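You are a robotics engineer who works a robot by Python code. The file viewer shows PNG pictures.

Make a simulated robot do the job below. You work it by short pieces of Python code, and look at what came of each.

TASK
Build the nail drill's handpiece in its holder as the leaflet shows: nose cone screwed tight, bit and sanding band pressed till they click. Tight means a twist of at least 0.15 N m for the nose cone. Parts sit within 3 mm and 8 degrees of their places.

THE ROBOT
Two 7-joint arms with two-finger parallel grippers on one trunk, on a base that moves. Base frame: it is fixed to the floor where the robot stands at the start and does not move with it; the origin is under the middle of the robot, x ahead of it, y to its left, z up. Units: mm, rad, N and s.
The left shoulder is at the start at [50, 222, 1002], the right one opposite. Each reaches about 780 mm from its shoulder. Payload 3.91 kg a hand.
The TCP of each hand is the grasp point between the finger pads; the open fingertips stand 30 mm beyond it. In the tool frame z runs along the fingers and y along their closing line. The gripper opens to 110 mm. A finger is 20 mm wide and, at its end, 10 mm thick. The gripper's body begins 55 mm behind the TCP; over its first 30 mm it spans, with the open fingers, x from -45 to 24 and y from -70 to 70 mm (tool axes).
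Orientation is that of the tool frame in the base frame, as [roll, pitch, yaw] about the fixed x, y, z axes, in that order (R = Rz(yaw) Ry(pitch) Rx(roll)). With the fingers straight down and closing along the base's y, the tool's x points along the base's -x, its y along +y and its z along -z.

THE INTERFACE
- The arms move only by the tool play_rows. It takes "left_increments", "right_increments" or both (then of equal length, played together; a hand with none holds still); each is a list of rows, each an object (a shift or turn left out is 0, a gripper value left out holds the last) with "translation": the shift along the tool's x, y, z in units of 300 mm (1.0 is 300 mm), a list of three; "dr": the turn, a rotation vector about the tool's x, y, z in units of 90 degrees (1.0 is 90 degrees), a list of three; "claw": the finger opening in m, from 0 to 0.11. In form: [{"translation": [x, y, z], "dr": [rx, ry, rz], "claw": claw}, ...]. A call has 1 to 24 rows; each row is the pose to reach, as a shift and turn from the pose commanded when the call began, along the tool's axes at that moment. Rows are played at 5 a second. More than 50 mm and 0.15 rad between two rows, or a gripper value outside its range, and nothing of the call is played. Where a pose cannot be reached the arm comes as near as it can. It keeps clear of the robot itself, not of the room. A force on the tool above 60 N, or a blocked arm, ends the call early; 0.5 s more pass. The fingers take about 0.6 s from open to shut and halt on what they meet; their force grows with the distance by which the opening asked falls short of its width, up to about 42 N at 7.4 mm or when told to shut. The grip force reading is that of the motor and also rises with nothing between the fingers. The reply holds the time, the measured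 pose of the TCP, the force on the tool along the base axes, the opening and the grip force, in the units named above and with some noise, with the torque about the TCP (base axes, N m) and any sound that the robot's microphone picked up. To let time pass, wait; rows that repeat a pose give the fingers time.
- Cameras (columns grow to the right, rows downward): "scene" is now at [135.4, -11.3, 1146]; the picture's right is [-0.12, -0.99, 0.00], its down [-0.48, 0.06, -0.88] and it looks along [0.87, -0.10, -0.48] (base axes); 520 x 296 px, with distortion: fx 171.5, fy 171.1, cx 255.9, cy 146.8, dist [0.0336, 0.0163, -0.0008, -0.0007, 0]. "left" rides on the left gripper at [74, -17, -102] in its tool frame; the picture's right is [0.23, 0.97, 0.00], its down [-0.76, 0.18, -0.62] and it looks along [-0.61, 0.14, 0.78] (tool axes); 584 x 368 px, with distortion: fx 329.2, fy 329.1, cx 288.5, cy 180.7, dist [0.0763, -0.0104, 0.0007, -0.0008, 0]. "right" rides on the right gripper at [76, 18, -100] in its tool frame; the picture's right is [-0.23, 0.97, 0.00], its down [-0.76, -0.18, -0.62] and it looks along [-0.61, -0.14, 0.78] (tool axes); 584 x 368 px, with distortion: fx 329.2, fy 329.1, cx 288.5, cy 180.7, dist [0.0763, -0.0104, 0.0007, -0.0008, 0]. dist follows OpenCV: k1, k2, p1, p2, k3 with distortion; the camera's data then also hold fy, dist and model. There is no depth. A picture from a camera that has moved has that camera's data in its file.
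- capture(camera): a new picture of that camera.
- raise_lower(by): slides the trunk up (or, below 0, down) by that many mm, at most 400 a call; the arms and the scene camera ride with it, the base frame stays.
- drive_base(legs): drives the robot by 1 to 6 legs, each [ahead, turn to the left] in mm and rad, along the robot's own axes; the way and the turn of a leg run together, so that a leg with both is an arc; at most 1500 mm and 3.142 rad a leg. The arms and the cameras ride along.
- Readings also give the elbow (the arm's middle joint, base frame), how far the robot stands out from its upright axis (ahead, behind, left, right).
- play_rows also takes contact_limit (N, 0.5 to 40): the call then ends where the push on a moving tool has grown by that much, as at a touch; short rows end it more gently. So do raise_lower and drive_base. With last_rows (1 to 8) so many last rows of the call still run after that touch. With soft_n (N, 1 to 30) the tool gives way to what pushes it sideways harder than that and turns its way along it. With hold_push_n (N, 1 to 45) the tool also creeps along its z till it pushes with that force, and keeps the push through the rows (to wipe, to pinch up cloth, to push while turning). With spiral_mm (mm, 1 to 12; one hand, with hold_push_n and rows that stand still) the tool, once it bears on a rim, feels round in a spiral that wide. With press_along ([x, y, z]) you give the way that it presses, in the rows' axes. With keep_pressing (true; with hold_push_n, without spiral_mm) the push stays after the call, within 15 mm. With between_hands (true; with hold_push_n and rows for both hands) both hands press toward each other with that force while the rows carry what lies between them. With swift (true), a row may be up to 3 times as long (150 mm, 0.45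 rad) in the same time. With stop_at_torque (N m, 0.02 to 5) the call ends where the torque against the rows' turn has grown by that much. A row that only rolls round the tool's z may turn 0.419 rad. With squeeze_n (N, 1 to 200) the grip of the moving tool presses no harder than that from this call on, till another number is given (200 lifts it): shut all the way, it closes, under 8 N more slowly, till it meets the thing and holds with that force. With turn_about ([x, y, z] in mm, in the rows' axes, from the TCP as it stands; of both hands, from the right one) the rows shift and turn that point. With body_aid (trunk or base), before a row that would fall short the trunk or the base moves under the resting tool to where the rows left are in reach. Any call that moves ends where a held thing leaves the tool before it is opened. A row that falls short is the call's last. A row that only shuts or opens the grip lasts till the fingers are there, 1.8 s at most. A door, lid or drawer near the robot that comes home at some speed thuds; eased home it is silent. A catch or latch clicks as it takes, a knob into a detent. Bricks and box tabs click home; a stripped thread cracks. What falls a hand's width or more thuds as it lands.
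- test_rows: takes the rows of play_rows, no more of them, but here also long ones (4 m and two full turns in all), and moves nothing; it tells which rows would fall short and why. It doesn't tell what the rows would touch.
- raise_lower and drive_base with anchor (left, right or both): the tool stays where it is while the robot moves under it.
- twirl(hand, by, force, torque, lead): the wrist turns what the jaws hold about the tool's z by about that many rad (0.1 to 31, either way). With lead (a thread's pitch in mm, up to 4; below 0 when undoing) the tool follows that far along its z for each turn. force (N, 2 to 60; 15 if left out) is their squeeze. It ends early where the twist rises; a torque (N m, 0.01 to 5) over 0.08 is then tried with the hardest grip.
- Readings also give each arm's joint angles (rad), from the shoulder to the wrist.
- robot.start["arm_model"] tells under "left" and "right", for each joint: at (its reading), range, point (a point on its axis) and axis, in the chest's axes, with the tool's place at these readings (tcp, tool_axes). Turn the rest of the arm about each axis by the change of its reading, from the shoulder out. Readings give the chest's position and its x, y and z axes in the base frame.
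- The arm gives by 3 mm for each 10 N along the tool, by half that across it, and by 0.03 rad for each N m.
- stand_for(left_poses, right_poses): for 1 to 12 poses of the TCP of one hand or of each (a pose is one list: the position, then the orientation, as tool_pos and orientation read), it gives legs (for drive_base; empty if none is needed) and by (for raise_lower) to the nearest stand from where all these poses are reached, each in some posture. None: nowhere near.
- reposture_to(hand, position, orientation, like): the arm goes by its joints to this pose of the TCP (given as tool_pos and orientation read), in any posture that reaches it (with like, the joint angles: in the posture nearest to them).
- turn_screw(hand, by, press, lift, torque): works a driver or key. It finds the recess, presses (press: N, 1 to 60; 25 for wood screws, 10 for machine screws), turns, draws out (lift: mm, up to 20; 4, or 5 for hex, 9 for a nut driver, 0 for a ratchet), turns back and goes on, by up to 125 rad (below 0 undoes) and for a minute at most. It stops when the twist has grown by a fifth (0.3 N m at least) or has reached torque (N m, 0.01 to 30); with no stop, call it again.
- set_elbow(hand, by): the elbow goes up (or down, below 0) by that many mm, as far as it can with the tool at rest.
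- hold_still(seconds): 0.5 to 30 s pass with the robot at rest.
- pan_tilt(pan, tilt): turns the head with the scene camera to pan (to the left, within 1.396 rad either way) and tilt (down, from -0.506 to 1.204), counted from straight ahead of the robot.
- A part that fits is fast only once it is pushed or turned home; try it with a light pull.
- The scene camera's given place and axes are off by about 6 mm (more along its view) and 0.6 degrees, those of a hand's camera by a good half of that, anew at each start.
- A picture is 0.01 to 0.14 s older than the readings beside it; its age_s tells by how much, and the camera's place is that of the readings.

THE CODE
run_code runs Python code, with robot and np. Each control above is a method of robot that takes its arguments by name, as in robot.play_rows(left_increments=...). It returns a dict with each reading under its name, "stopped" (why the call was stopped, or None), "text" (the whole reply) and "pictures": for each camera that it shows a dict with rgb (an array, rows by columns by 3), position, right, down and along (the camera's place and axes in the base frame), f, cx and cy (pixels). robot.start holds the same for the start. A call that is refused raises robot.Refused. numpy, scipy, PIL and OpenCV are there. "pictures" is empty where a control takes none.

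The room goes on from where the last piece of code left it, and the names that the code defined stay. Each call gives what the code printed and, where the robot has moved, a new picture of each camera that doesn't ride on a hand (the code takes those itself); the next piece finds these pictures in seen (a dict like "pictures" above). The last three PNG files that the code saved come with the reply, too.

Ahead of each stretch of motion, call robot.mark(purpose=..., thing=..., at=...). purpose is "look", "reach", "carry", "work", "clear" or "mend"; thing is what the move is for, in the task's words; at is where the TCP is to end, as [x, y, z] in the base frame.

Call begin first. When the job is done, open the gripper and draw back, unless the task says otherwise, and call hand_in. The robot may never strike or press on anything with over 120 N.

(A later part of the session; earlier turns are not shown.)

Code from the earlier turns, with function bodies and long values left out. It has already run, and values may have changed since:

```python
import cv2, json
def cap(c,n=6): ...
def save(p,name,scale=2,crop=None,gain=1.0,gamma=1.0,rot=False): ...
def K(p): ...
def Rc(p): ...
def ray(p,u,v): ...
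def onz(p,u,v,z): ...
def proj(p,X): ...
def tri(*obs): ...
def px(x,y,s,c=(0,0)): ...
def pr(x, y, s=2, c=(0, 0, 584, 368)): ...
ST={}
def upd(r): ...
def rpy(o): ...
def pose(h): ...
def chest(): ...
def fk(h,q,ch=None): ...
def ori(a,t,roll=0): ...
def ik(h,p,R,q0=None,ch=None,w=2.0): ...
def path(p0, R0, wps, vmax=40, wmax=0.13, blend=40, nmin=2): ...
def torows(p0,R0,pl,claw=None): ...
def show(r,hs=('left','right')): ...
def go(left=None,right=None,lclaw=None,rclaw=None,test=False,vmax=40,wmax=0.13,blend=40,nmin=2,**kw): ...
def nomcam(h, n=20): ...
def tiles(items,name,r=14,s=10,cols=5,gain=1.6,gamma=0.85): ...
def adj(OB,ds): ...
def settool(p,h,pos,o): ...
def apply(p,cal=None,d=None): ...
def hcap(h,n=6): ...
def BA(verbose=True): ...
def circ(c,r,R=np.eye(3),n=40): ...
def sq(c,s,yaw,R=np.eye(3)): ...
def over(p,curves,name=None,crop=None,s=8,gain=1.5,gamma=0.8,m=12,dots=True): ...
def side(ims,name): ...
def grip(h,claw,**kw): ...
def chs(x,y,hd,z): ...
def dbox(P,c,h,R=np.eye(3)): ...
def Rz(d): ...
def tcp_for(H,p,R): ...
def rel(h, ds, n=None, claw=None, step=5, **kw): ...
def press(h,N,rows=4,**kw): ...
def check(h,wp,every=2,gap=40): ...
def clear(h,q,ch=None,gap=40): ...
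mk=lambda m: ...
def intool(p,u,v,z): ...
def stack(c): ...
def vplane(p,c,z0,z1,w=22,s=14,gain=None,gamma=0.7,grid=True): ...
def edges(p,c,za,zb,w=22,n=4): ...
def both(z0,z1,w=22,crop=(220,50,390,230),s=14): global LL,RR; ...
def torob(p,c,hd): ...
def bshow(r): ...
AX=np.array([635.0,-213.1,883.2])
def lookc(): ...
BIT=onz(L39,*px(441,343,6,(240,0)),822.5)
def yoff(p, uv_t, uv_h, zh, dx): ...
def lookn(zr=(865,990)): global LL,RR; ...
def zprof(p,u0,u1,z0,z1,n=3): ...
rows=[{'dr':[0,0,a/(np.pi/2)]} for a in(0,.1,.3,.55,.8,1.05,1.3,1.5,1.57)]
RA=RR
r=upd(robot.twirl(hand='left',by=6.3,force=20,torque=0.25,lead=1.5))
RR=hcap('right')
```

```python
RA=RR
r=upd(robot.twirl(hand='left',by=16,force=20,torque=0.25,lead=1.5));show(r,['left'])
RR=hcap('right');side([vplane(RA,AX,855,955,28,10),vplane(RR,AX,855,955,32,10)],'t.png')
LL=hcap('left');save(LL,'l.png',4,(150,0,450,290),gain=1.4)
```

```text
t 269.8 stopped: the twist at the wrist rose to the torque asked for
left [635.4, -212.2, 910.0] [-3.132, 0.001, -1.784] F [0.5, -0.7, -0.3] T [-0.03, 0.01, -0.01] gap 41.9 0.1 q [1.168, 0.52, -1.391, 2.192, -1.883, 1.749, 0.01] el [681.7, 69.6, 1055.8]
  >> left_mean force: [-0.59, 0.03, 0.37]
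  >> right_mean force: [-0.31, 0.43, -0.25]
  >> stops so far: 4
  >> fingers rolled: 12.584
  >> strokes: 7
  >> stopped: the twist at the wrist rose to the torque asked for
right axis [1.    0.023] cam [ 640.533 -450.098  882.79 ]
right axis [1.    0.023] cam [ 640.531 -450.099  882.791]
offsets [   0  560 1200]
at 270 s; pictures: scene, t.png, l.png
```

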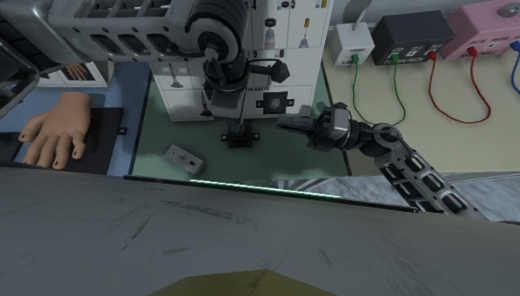

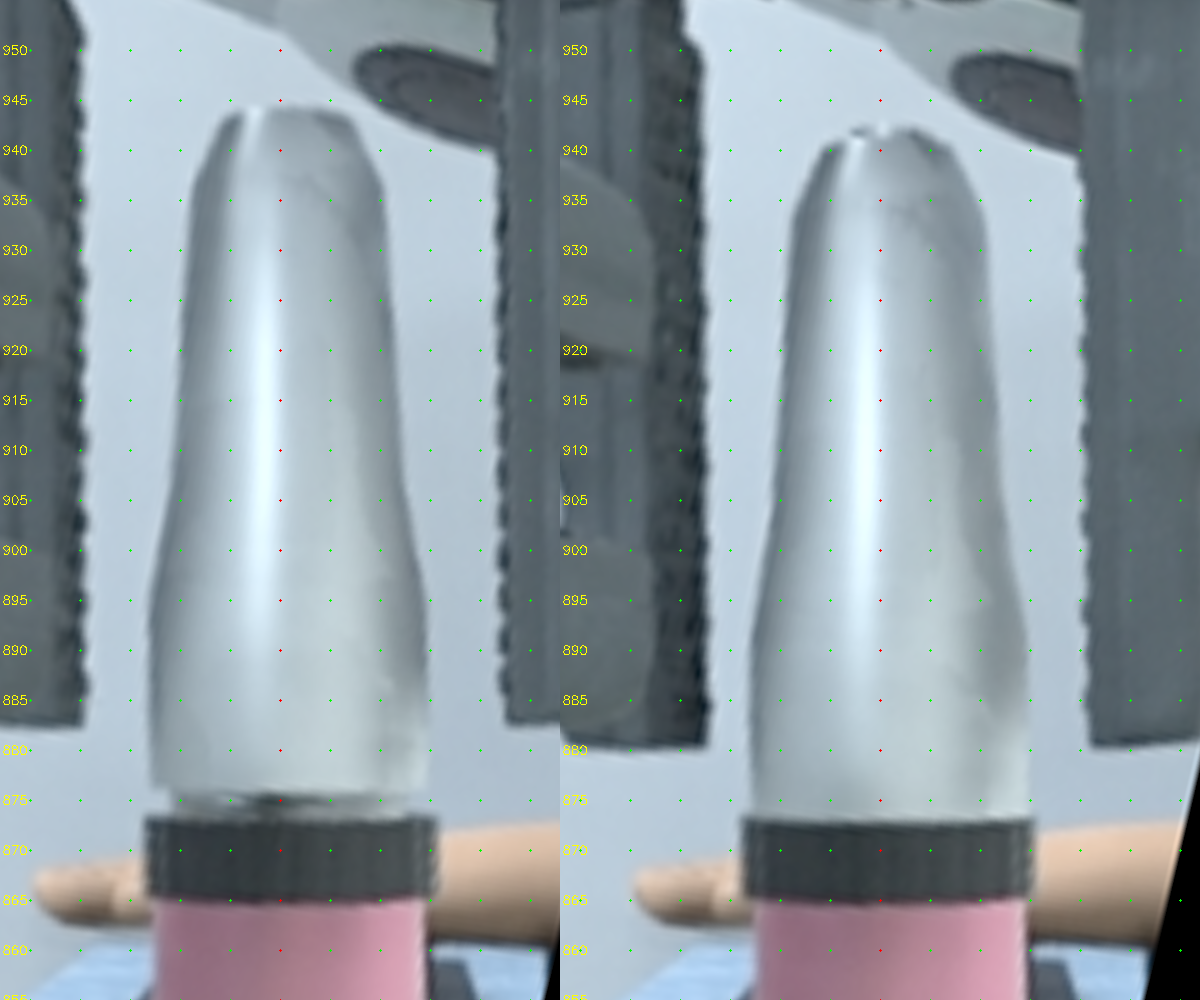

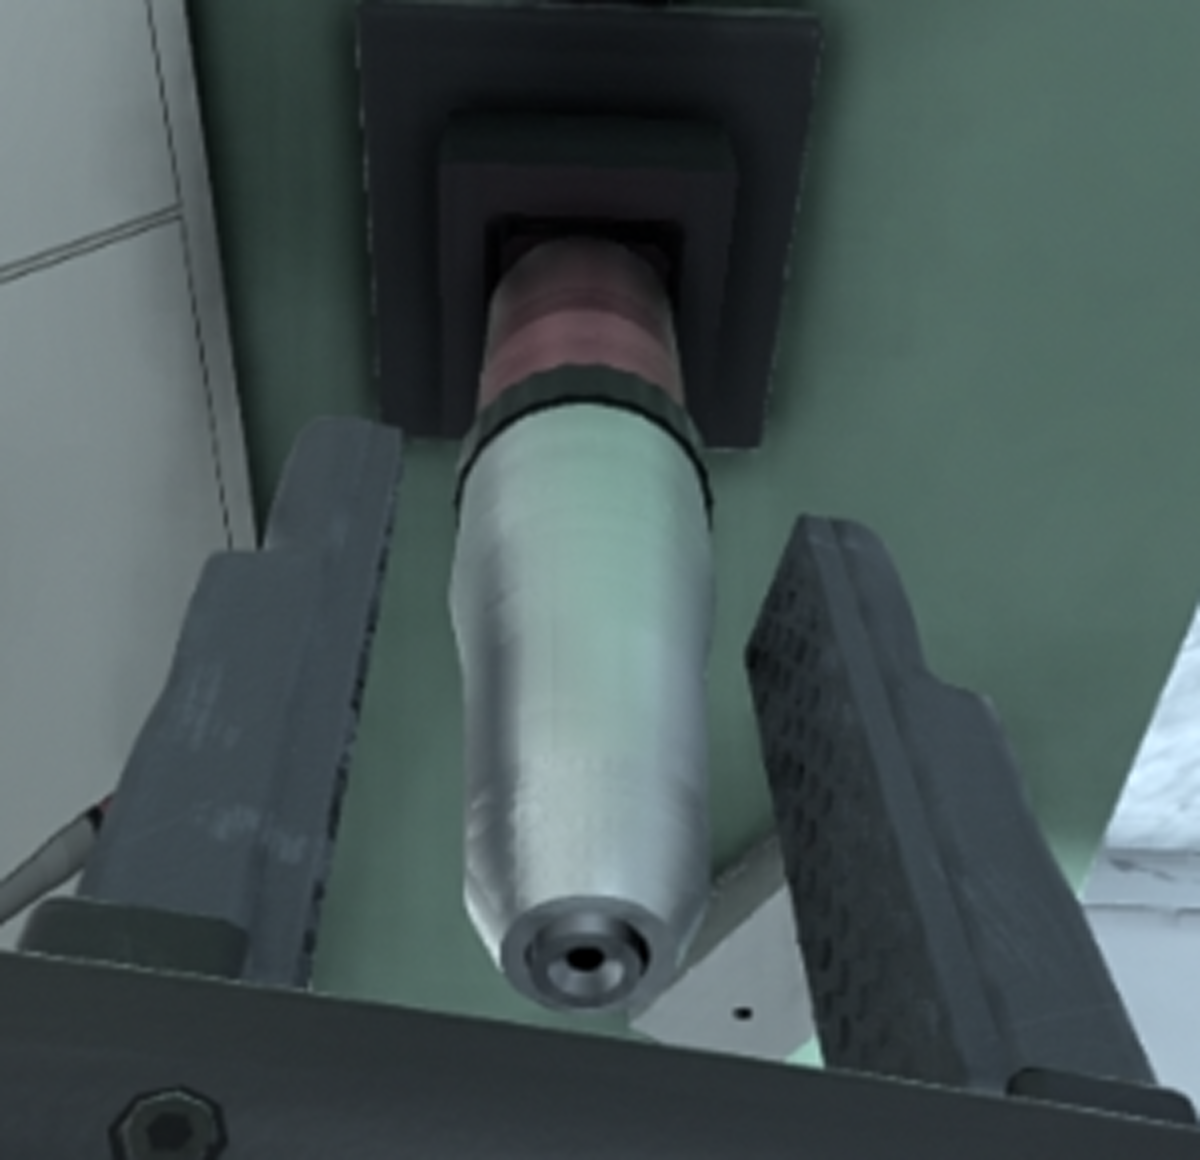

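```python
robot.mark(purpose='clear',thing='nose cone',at=[635,-212,980])
r=upd(robot.raise_lower(by=69));bshow(r)
L46=hcap('left');R14=hcap('right')
robot.mark(purpose='reach',thing='bit',at=[BIT[0],BIT[1],840])
Rv=ori(58,0);p0,R0_=pose('left')
wp=[(p0+[-2,6,14],R0_),([600,-120,985],Rv),([573.4,-60.8,905],Rv),([573.4,-60.8,860],Rv)]
t=go(left=wp,test=True)
if 'every row' in t['text']:
    go(left=wp,lclaw=24,vmax=28,blend=12)
    L47=hcap('left');R15=hcap('right');pt,Rt=L47['T'];print(pt)
    bm=lambda c:[circ(c,2.3),circ(c-[0,0,13.5],4.5),circ([c[0],c[1],800.3],2.8)]
    side([over(L47,bm(np.array([pt[0],pt[1],822.5])),crop=(240,10,360,170),s=6),vplane(R15,BIT,785,850,w=28,s=14)],'t.png')
```

```text
None [635.0, -213.4, 979.4] [604.8, -333.9, 967.2] ['time: 271.2', 'trunk travel left (down, up): [-469.0, 14.0]', 'robot x, y, heading: [320.9, -223.7, -0.182]', 'stands out: [387.0, 293.0, 414.0, 472.0]', 'chest position: [319.2, -223.0, 1228.1]', 'chest axes: [[0.983, -0.1835, -0.0001], [0.1835, 0.983, 0.0], [0.0001, 0.0, 1.0]]', 'head pan, tilt: [0.101, 1.201]', 'stops so far: 4']
9 left hand would fall short: row 6 (row 6: joint 4 at its end (1 is at the shoulder); short by 38.0 mm and 0.0 rad; another posture of the arm reaches the last pose; with body_aid the robot looks for a place from which the rows are in reach)
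at 271 s; pictures: scene
```

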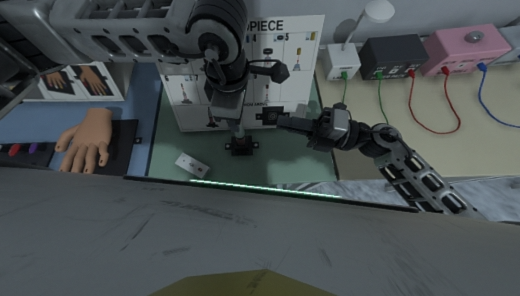

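```python
wp=[(p0+[0,6,12],R0_),([632,-150,985],Rv),([615,-85,900],Rv),([578,-63,872],Rv),([573.4,-60.8,860],Rv)]
t=go(left=wp,test=True,vmax=28,blend=12)
bm=lambda c:[circ(c,2.3),circ(c-[0,0,13.5],4.5),circ([c[0],c[1],800.3],2.8)]
if 'every row' in t['text']:
    go(left=wp,lclaw=24,vmax=28,blend=12)
    L47=hcap('left');R15=hcap('right');pt,Rt=L47['T'];print(pt)
    side([over(L47,bm(np.array([pt[0],pt[1],822.5])),crop=(240,10,360,170),s=6),vplane(R15,BIT,785,850,w=28,s=14)],'t.png')
```

```text
12 every row is in reach
t 274.0 stopped: None
left [571.6, -59.6, 861.1] [-3.14, 0.001, -2.13] F [-0.1, -0.6, -0.3] T [-0.01, 0.02, 0.02] gap 24.1 0.1 q [0.81, 1.114, -1.628, 2.428, -2.365, 1.368, -0.536] el [563.8, 220.2, 1120.2]
  >> left joints allow a turn about the tool's z of: [2.618, -4.363]
  >> stops so far: 4
[571.688 -59.972 860.891]
crop (240, 10, 360, 170) s 6
right axis [0.985 0.171] cam [ 640.403 -449.813  953.151]
offsets [   0  720 1504]
at 274 s; pictures: scene, t.png
```

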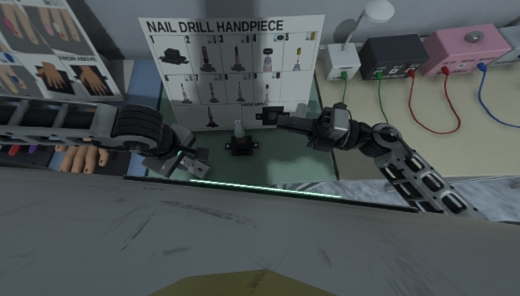

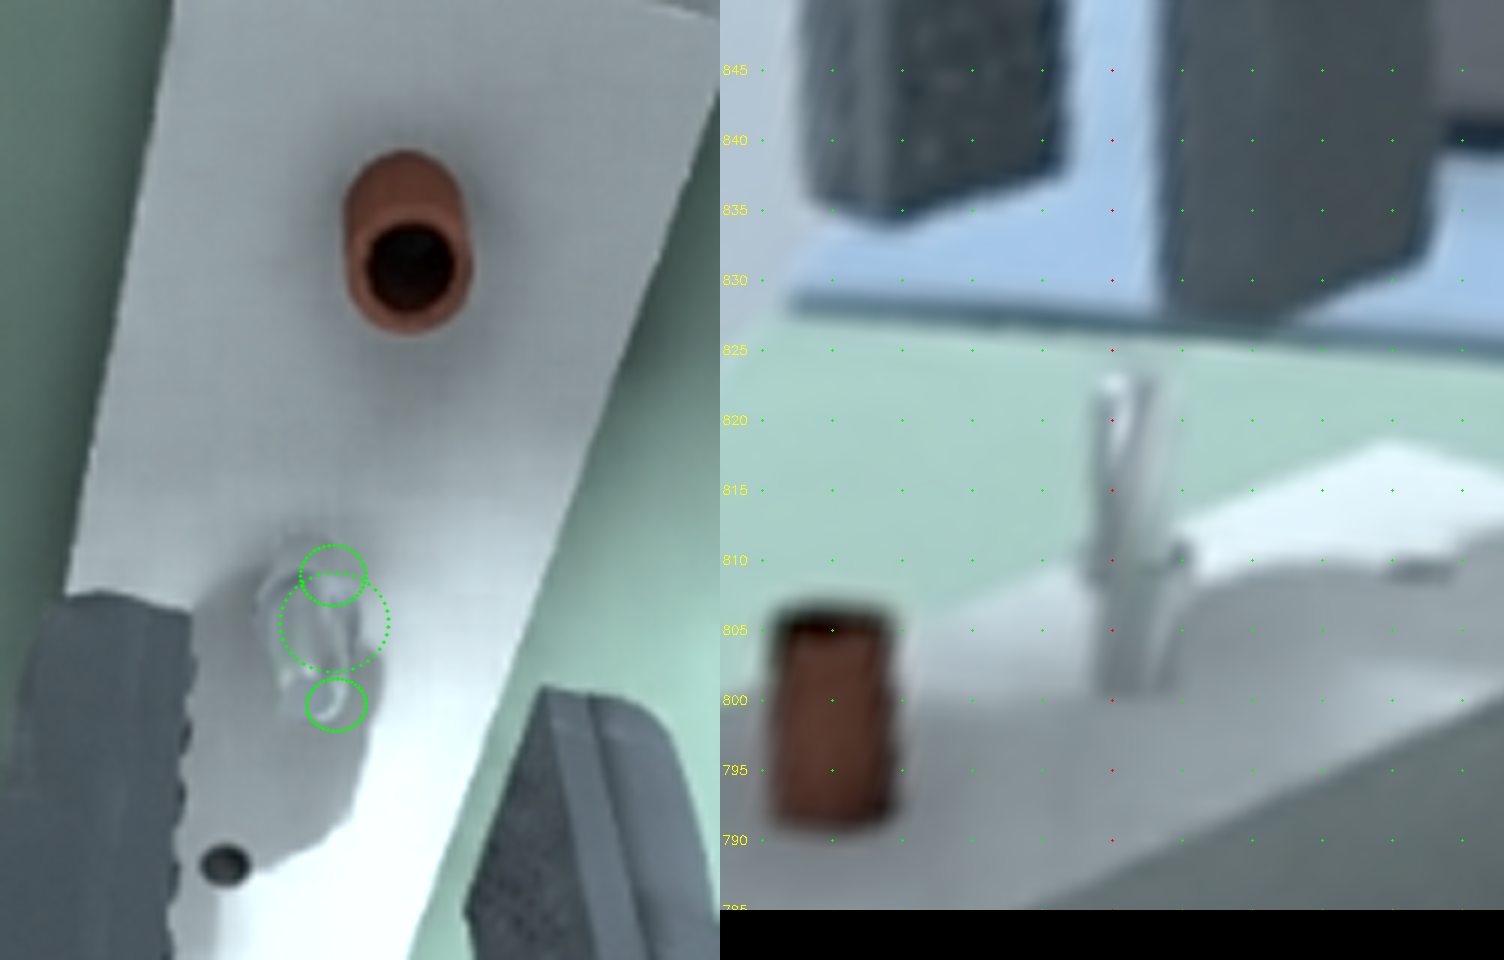

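```python
c=onz(L47,*px(312,700,6,(240,10)),822.7);BAND=onz(L47,*px(411,268,6,(240,10)),813);print(c,BAND)
d=np.array([c[0],c[1],841.6])-pt
r=rel('left',[d*[.7,.7,.3],d*[1,1,.75],d],n=1)
L48=hcap('left');R16=hcap('right');pt,Rt=L48['T'];print(pt)
side([over(L48,bm(np.array([pt[0],pt[1],822.7])),crop=(240,50,360,190),s=6),vplane(R16,BIT,785,850,w=28,s=14)],'t.png')
```

```text
[573.278 -61.077 822.7  ] [557.19  -86.443 813.   ]
t 274.8 stopped: None
left [573.9, -61.2, 841.5] [-3.14, -0.001, -2.13] F [0.2, 0.5, 0.3] T [-0.05, -0.02, -0.05] gap 24.1 0.1 q [0.78, 1.08, -1.644, 2.363, -2.402, 1.332, -0.543] el [564.2, 213.9, 1112.3]
  >> left joints allow a turn about the tool's z of: [2.793, -4.363]
  >> stops so far: 4
[573.838 -61.737 841.663]
crop (240, 50, 360, 190) s 6
right axis [0.985 0.171] cam [ 640.401 -449.813  953.047]
offsets [   0  720 1504]
at 275 s; pictures: scene, t.png
```

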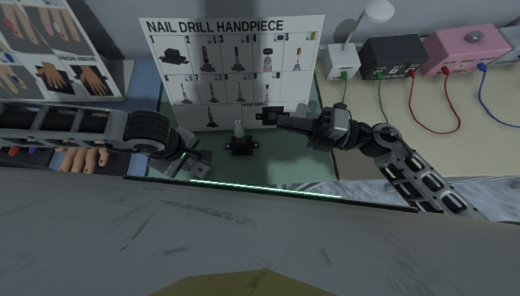

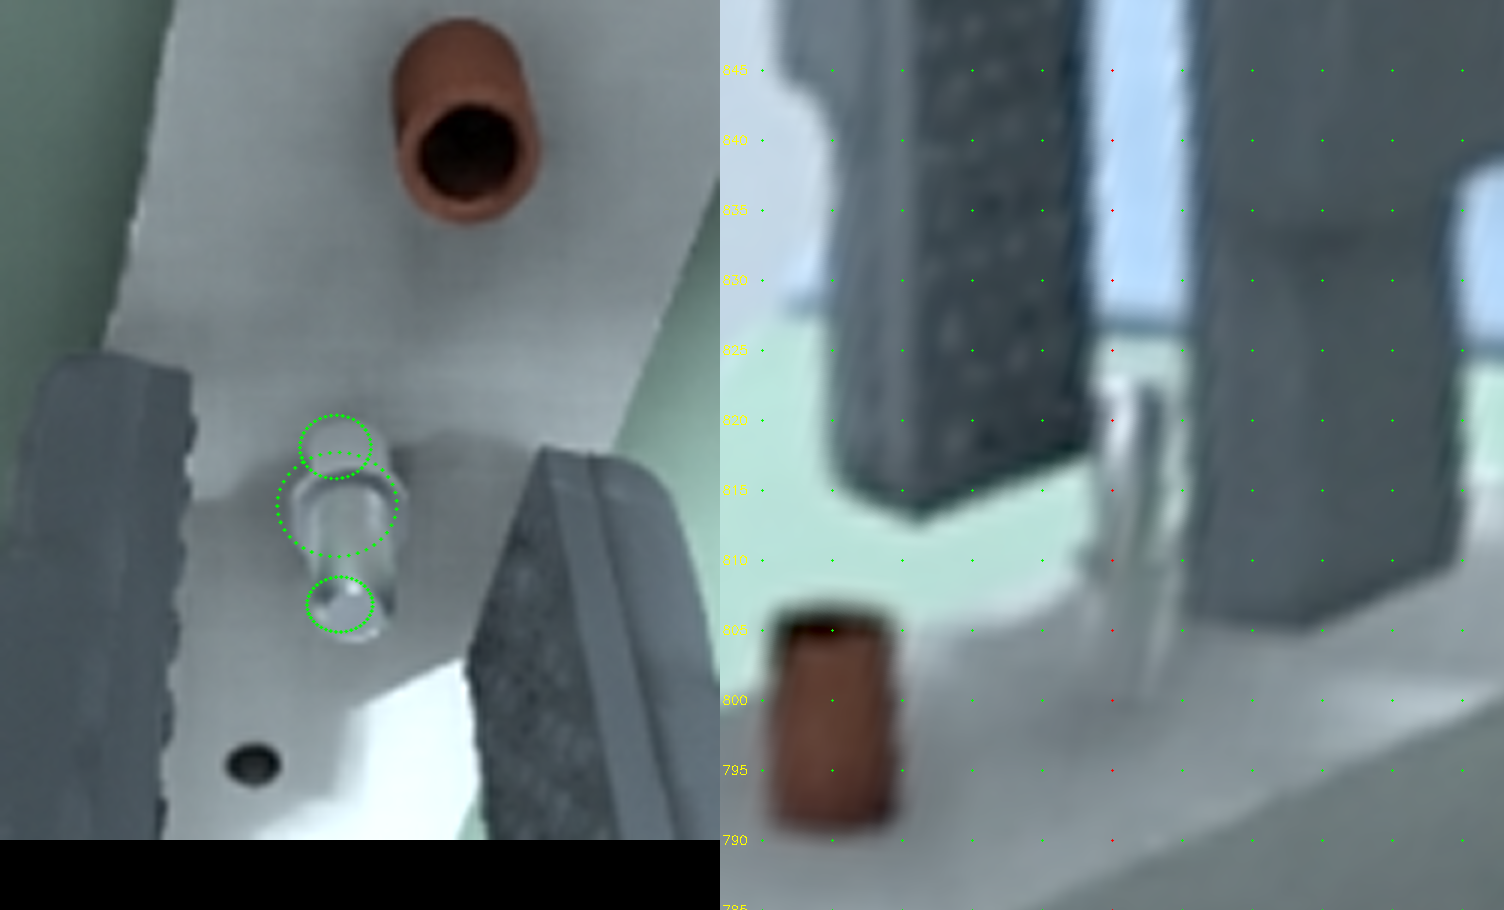

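```python
grip('left',0,squeeze_n=40)
L49=hcap('left')
robot.mark(purpose='carry',thing='bit',at=[635,-213,984])
if 3<ST['left_finger_gap']<7.2:
    p0,R0_=pose('left');Ri=ori(0,0)
    wp=[(p0+[0,0,32],R0_),([615,-85,905],R0_),([636,-150,1010],ori(20,0)),([635,-212.5,1028],Ri),([635,-212.5,1010],Ri)]
    t=go(left=wp,test=True,vmax=24,blend=8)
    if 'every row' in t['text']:
        go(left=wp,vmax=24,blend=8)
        both(930,990,w=16,crop=(240,40,360,200),s=16)
        side([vplane(RR,BIT,785,850,w=50,s=8),over(L49,[],crop=(240,40,360,200),s=5)],'r.png')
```

```text
t 275.4 stopped: None
left [573.9, -61.2, 841.5] [-3.14, 0.001, -2.13] F [0.0, -0.4, -0.7] T [0.02, 0.02, 0.0] gap 4.6 41.9 q [0.78, 1.08, -1.644, 2.363, -2.403, 1.332, -0.543] el [564.2, 213.9, 1112.3]
  >> left_mean force: [0.08, -0.04, 0.15]
  >> right_mean force: [0.16, -0.18, 0.24]
  >> left joints allow a turn about the tool's z of: [2.793, -4.363]
  >> stops so far: 4
15 every row is in reach
t 278.8 stopped: None
left [638.5, -209.8, 1010.2] [-3.14, -0.003, 3.139] F [-0.6, -1.2, -0.7] T [-0.02, -0.01, 0.01] gap 4.6 41.8 q [1.307, 0.538, -1.417, 2.199, -1.742, 1.712, -1.328] el [691.0, 72.4, 1159.7]
  >> left joints allow a turn about the tool's z of: [1.571, -4.363]
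  >> stops so far: 4
right axis [1.    0.023] cam [ 640.404 -449.773  953.155]
crop (240, 40, 360, 200) s 5
offsets [   0  600 1112]
right axis [0.985 0.171] cam [ 640.404 -449.773  953.155]
crop (240, 40, 360, 200) s 5
offsets [   0  800 1400]
at 279 s; pictures: scene, t.png, r.png
```

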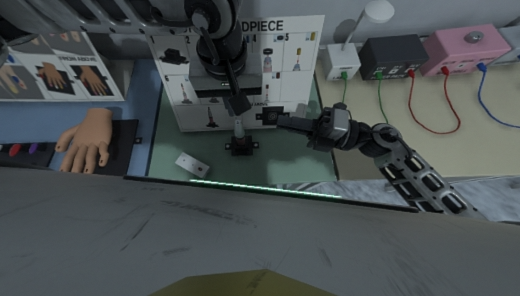

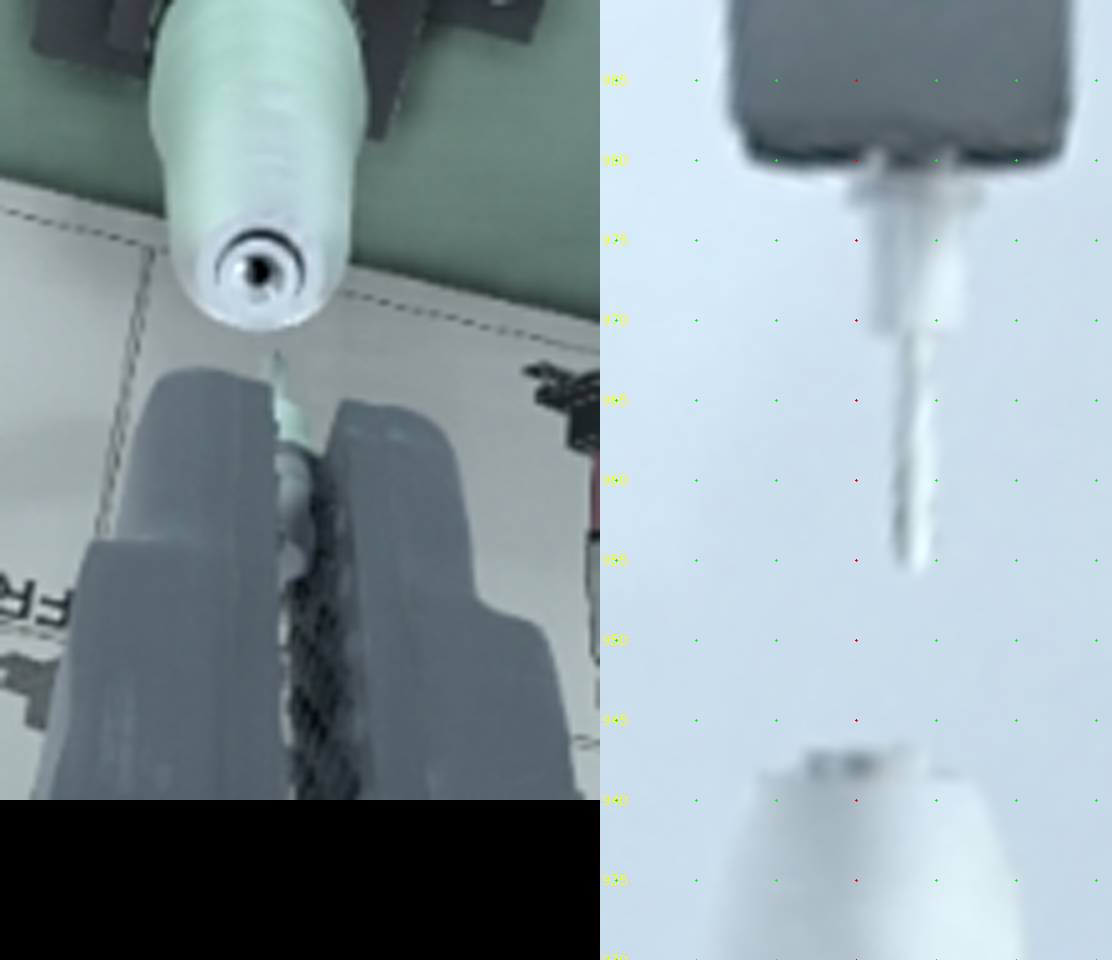

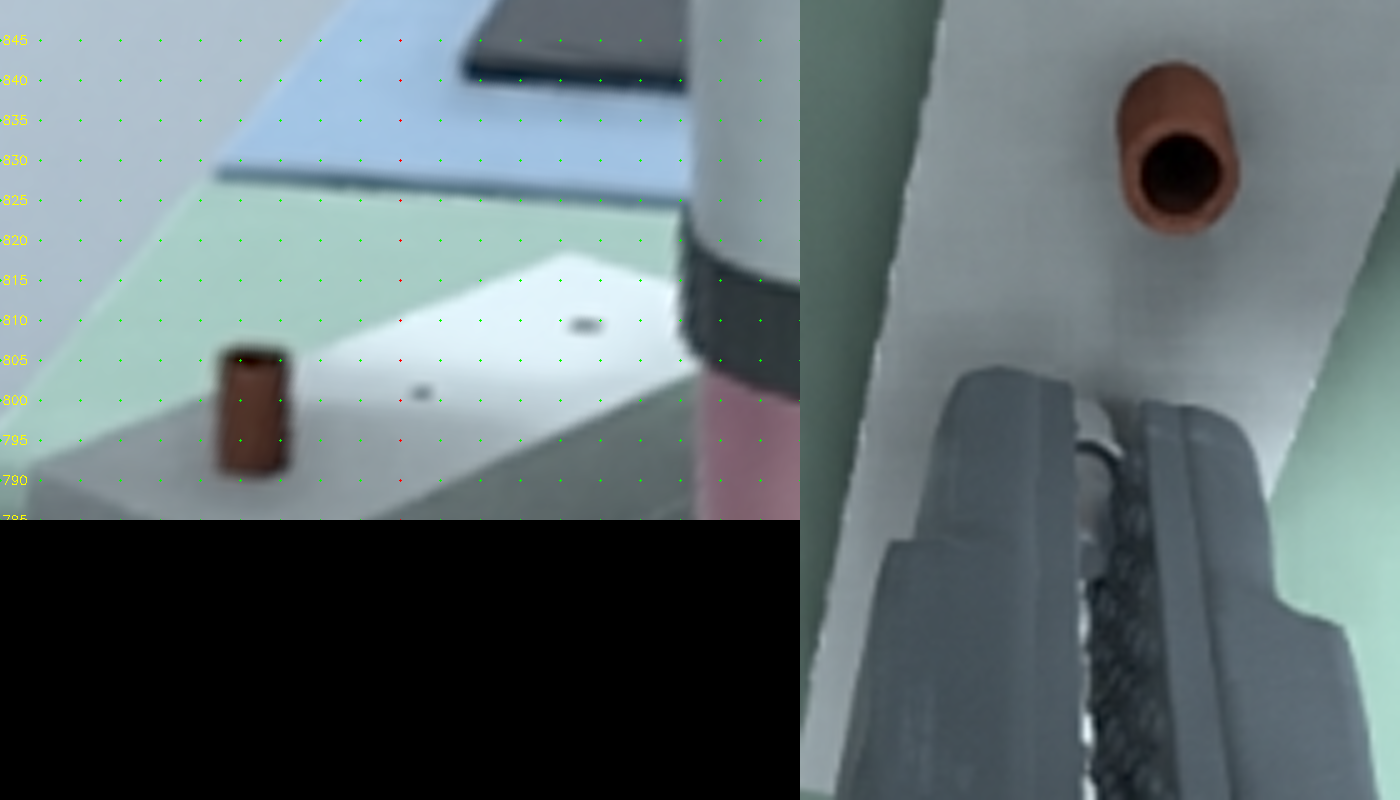

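```python
dy=yoff(LL,px(260,275,5,(240,40)),px(275,355,5,(240,40)),56,-2.8);print(dy)
rel('left',[[-2.6,float(dy[0])*.9,0]])
both(930,990,w=16,crop=(240,40,360,200),s=16)
side([over(LL,[],crop=(270,70,320,135),s=14,gain=1.2,gamma=1),vplane(RR,AX,930,980,14,18,gain=1.5,gamma=1.3)],'t.png')
```

```text
(np.float64(-2.15), np.float64(941.9))
t 279.3 stopped: None
left [635.1, -213.4, 1007.9] [-3.14, -0.003, 3.14] F [0.8, 0.2, -0.3] T [0.01, 0.02, 0.01] gap 4.6 42.0 q [1.306, 0.529, -1.421, 2.201, -1.747, 1.712, -1.316] el [691.3, 71.7, 1161.4]
  >> left joints allow a turn about the tool's z of: [1.571, -4.363]
  >> stops so far: 4
right axis [1.    0.023] cam [ 640.361 -449.913  953.047]
crop (240, 40, 360, 200) s 5
offsets [   0  600 1112]
crop (270, 70, 320, 135) s 14
right axis [1.    0.023] cam [ 640.361 -449.913  953.047]
offsets [   0  700 1204]
at 279 s; pictures: scene, t.png
```

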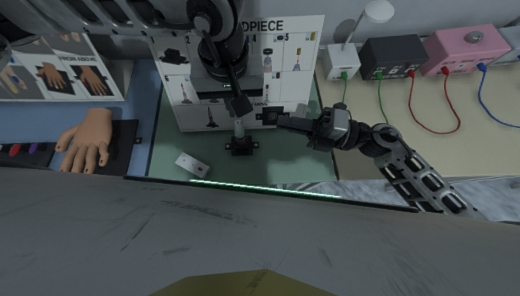

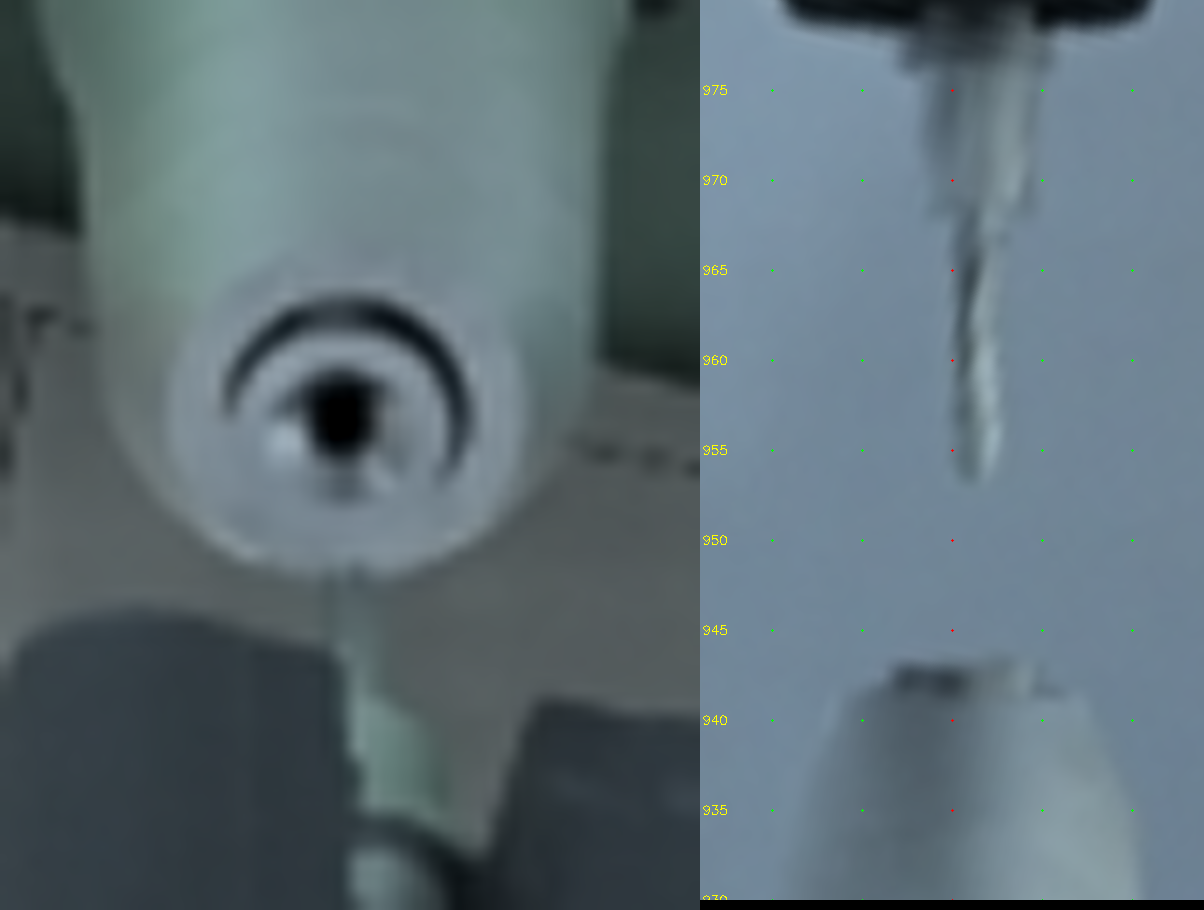

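```python
r=upd(robot.raise_lower(by=-26,contact_limit=3));show(r,['left'])
def lookb(z=(925,975)):
    global LL,RR
    LL=hcap('left');RR=hcap('right')
    side([over(LL,[],crop=(262,85,332,165),s=11,gain=1.5,gamma=.9),vplane(RR,AX,*z,14,18,gain=1.6,gamma=1.1)],'t.png')
lookb()
```

```text
t 281.5 stopped: None
left [636.1, -213.2, 983.3] [-3.138, -0.001, 3.14] F [0.5, -0.7, 2.5] T [-0.01, 0.01, -0.04] gap 4.6 41.6 q [1.316, 0.531, -1.429, 2.201, -1.742, 1.703, -1.314] el [690.7, 70.0, 1136.6]
  >> stops so far: 4
crop (262, 85, 332, 165) s 11
right axis [1.   0.02] cam [ 639.749 -450.328  926.083]
offsets [   0  770 1274]
at 281 s; pictures: scene, t.png
```

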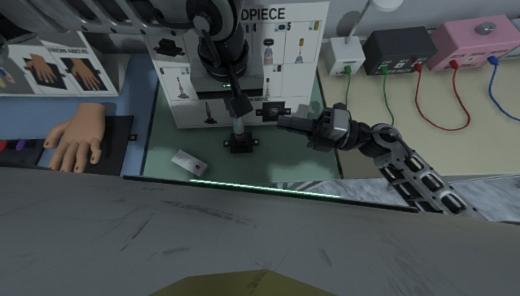

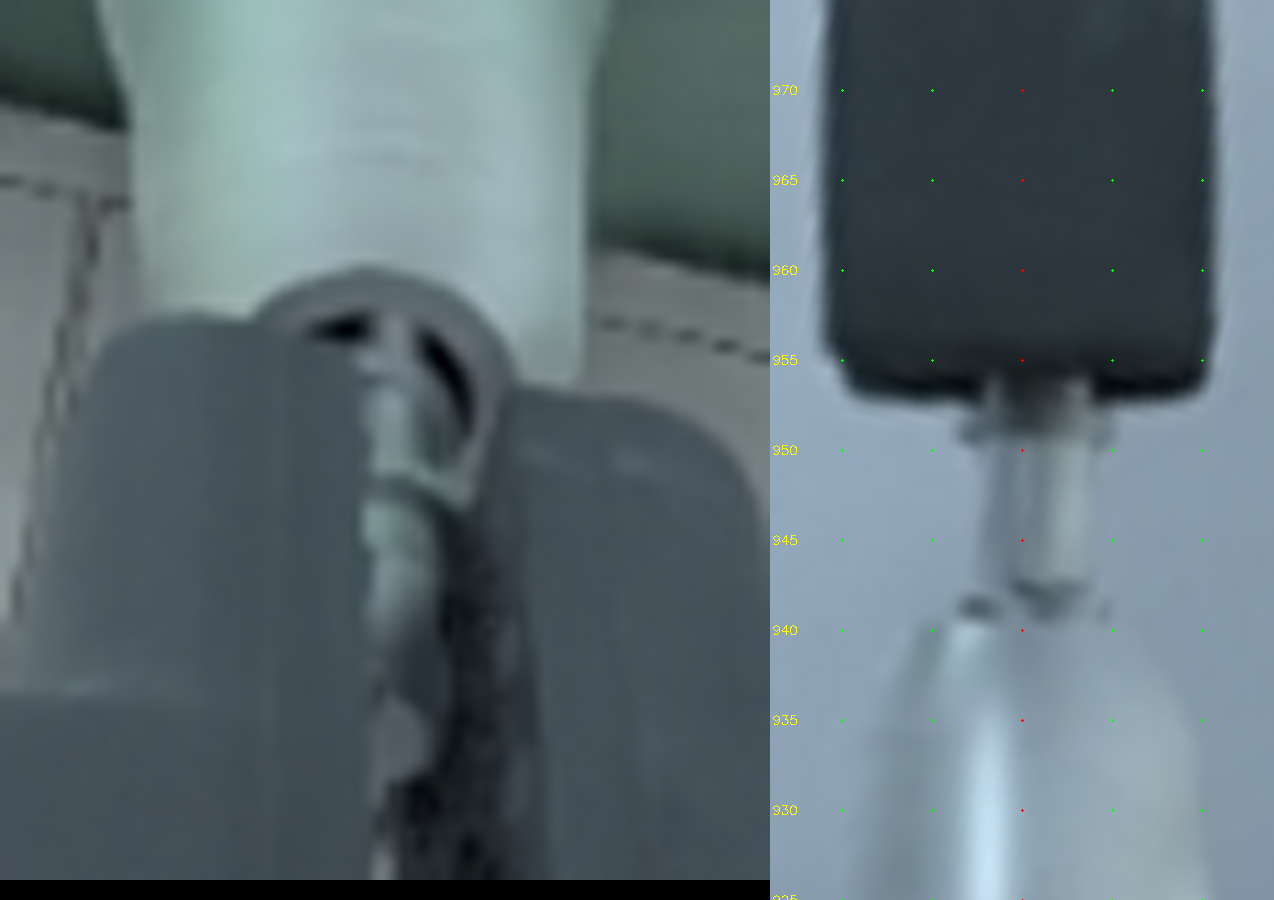

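```python
robot.mark(purpose='work',thing='bit',at=[635.5,-213.2,982])
r=press('left',15,rows=7);print([k for k in r.keys() if not k.startswith(('left','right'))])
lookb()
```

```text
t 283.0 stopped: None
left [634.5, -213.6, 982.1] [-3.133, -0.001, 3.138] F [-0.8, 0.7, 14.9] T [0.02, 0.03, 0.0] gap 4.6 42.1 q [1.312, 0.531, -1.431, 2.201, -1.749, 1.7, -1.318] el [690.4, 72.0, 1137.0]
  >> left_mean force: [-0.3, 0.2, 12.63]
  >> right_mean force: [0.01, 0.02, 0.06]
  >> left joints allow a turn about the tool's z of: [1.571, -4.363]
  >> heard: snap
  >> stops so far: 4
['stopped', 'text', 'time', 'trunk travel left (down, up)', 'robot x, y, heading', 'stands out', 'chest position', 'chest axes', 'head pan, tilt', 'heard', 'stops so far', 'pictures']
crop (262, 85, 332, 165) s 11
right axis [1.    0.018] cam [ 639.354 -450.229  926.142]
offsets [   0  770 1274]
at 283 s; pictures: scene, t.png
```

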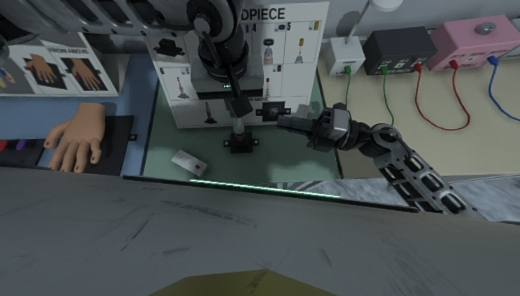

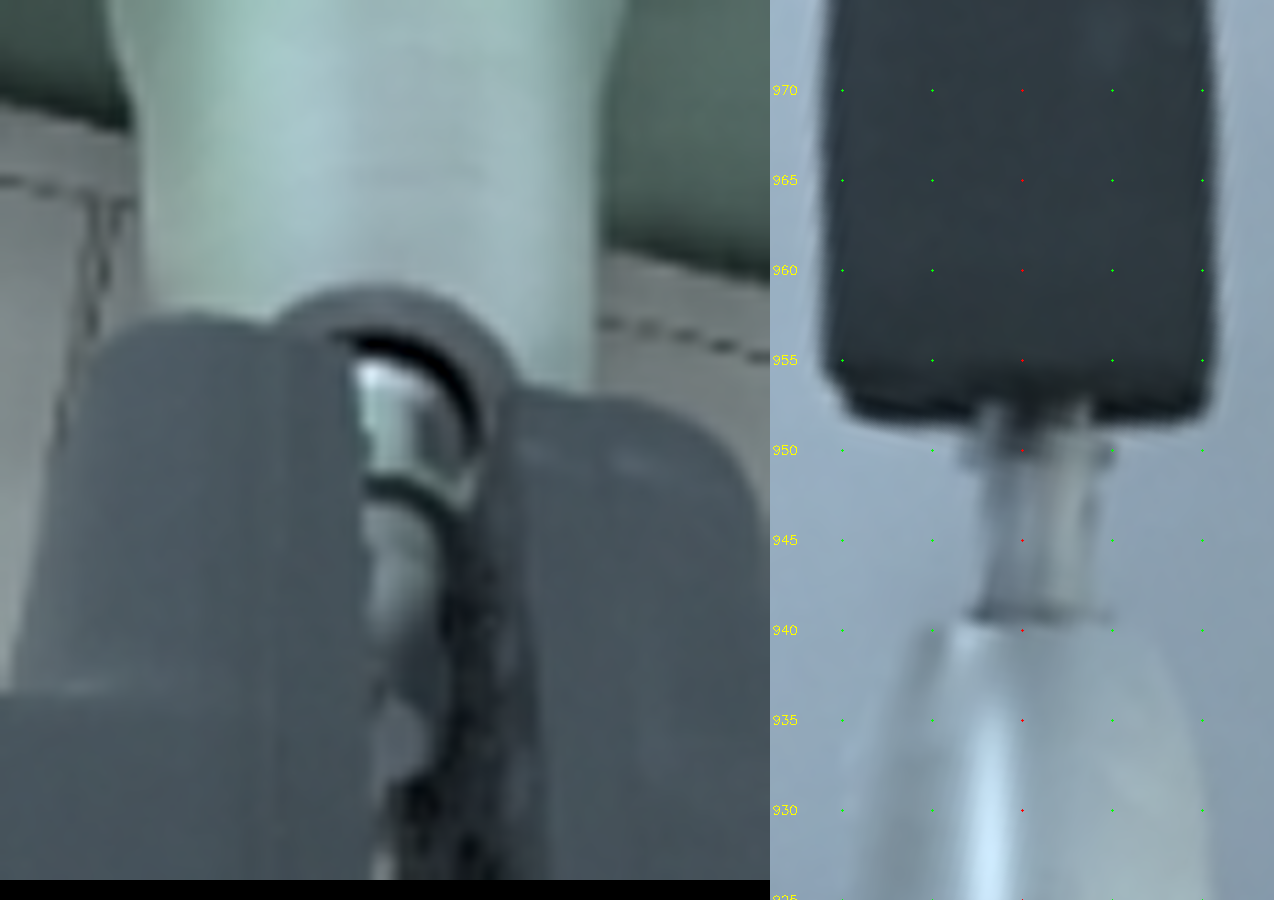

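```python
RA=RR
r=upd(robot.raise_lower(by=8));show(r,['left'])
RR=hcap('right');side([vplane(RA,AX,860,965,18,9.5),vplane(RR,AX,860,965,18,9.5)],'t.png')
```

```text
t 283.8 stopped: None
left [634.5, -213.3, 984.1] [-3.137, -0.004, 3.138] F [-0.8, -0.5, -0.8] T [-0.02, 0.0, 0.01] gap 4.6 42.0 q [1.307, 0.532, -1.442, 2.199, -1.756, 1.695, -1.318] el [689.4, 70.9, 1141.3]
  >> stops so far: 4
right axis [1.    0.018] cam [ 639.354 -450.229  926.142]
right axis [1.    0.024] cam [ 640.727 -449.607  934.658]
offsets [  0 342 684]
at 284 s; pictures: scene, t.png
```

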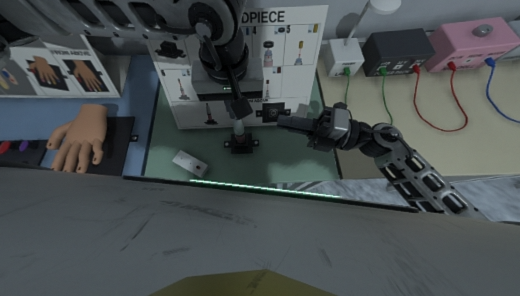

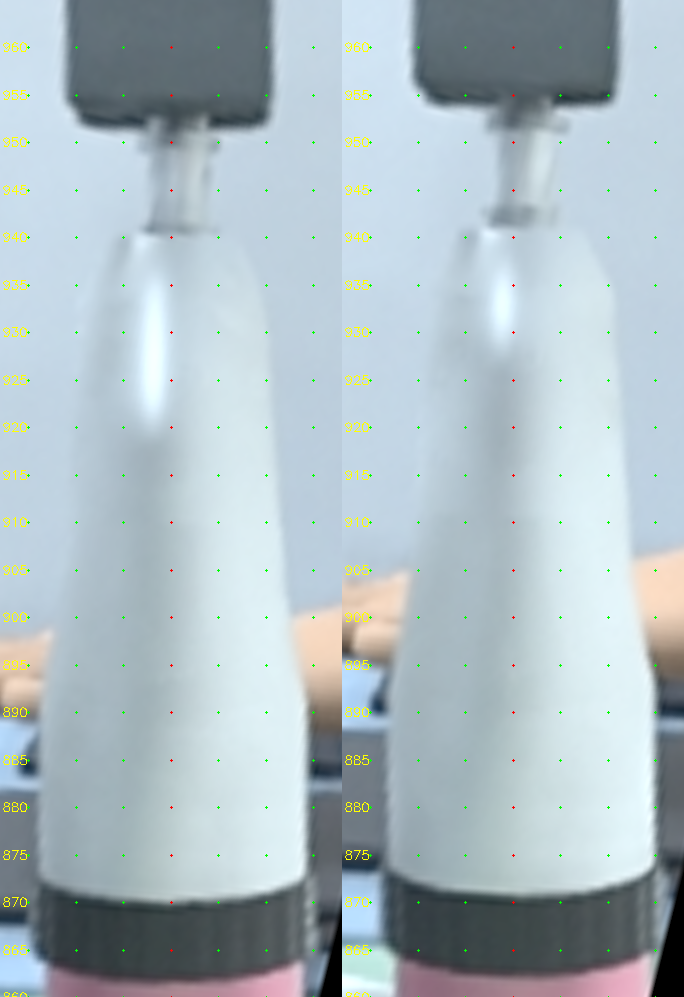

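```python
RA=RR
r=upd(robot.raise_lower(by=3.5));show(r,['left'])
RR=hcap('right');side([vplane(RA,AX,860,965,18,9.5),vplane(RR,AX,860,965,18,9.5),vplane(RR,AX,930,965,10,24,gain=1.6,gamma=1.2)],'t.png')
```

```text
t 284.6 stopped: None
left [634.1, -212.1, 987.0] [-3.139, -0.004, 3.138] F [0.3, -0.3, -0.8] T [-0.03, -0.01, 0.03] gap 4.6 42.2 q [1.306, 0.532, -1.442, 2.199, -1.758, 1.695, -1.318] el [688.5, 67.9, 1145.8]
  >> stops so far: 4
right axis [1.    0.024] cam [ 640.727 -449.607  934.658]
right axis [1.    0.024] cam [ 640.587 -450.413  937.615]
right axis [1.    0.024] cam [ 640.587 -450.413  937.615]
offsets [   0  342  684 1164]
at 285 s; pictures: scene, t.png
```

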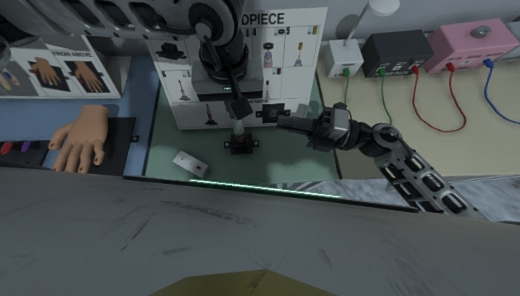

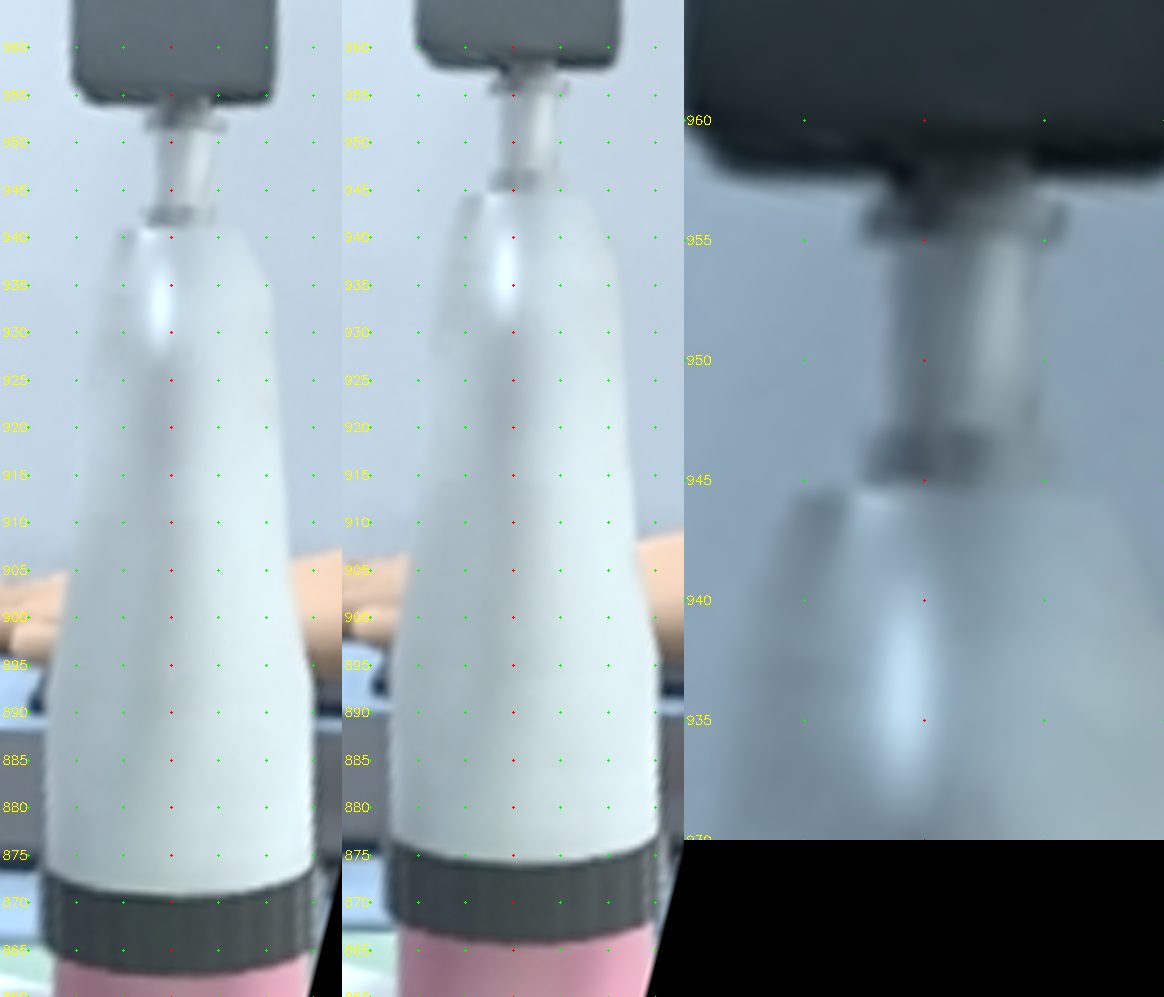

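```python
r=upd(robot.raise_lower(by=-5));show(r,['left'])
robot.mark(purpose='clear',thing='bit',at=[635,-213,1010])
grip('left',26)
r=upd(robot.raise_lower(by=19));bshow(r)
R17=hcap('right');L50=hcap('left')
robot.mark(purpose='reach',thing='sanding band',at=[BAND[0],BAND[1],835])
Rv=ori(58,0);p0,R0_=pose('left')
wp=[(p0+[0,4,14],R0_),([632,-150,1005],ori(25,0)),([615,-102,900],Rv),([566,-88,866],Rv),([BAND[0]+1,BAND[1]-.7,853],Rv)]
t=go(left=wp,test=True,vmax=28,blend=12)
dm=lambda c:[circ(c,4.6),circ([c[0],c[1],800.5],4.6)]
if 'every row' in t['text']:
    go(left=wp,vmax=28,blend=12)
    L51=hcap('left');R18=hcap('right');pt,Rt=L51['T'];print(pt)
    side([over(L51,dm(np.array([pt[0],pt[1],813.5])),crop=(240,30,360,170),s=6),vplane(R18,BAND,785,850,w=20,s=13),vplane(R18,AX,860,970,18,8)],'t.png')
```

```text
t 285.2 stopped: None
left [634.9, -211.9, 982.8] [-3.137, -0.004, 3.138] F [0.6, 0.6, 0.0] T [-0.01, -0.03, 0.0] gap 4.6 42.2 q [1.307, 0.532, -1.44, 2.199, -1.756, 1.696, -1.318] el [686.4, 69.9, 1140.3]
  >> stops so far: 4
t 285.8 stopped: None
left [634.8, -211.9, 983.1] [-3.137, -0.004, 3.138] F [0.8, -0.2, 0.5] T [-0.01, 0.0, 0.02] gap 26.6 0.1 q [1.307, 0.532, -1.44, 2.199, -1.756, 1.696, -1.318] el [686.4, 69.9, 1140.3]
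  >> left_mean force: [0.08, 0.08, 0.12]
  >> right_mean force: [0.24, -0.06, -0.06]
  >> left joints allow a turn about the tool's z of: [1.571, -4.363]
  >> stops so far: 4
None [636.2, -211.4, 1001.6] [605.4, -334.2, 967.9] ['time: 286.7', 'trunk travel left (down, up): [-468.0, 14.0]', 'robot x, y, heading: [320.9, -223.7, -0.182]', 'stands out: [388.0, 293.0, 415.0, 472.0]', 'chest position: [320.9, -223.9, 1226.2]', 'chest axes: [[0.983, -0.1835, -0.0001], [0.1835, 0.983, 0.0], [0.0001, -0.0001, 1.0]]', 'head pan, tilt: [0.101, 1.201]', 'stops so far: 4']
14 every row is in reach
t 289.8 stopped: None
left [556.0, -86.2, 854.7] [-3.139, 0.004, -2.13] F [-0.3, 0.4, 0.3] T [-0.01, -0.01, -0.03] gap 26.6 0.0 q [0.796, 0.988, -1.662, 2.421, -2.417, 1.435, -0.429] el [577.9, 195.3, 1099.0]
  >> left joints allow a turn about the tool's z of: [2.967, -4.189]
  >> stops so far: 4
[556.451 -86.465 854.389]
crop (240, 30, 360, 170) s 6
right axis [0.975 0.223] cam [ 640.447 -450.281  952.538]
right axis [1.    0.023] cam [ 640.447 -450.281  952.538]
offsets [   0  720 1240 1528]
at 290 s; pictures: scene, t.png
```

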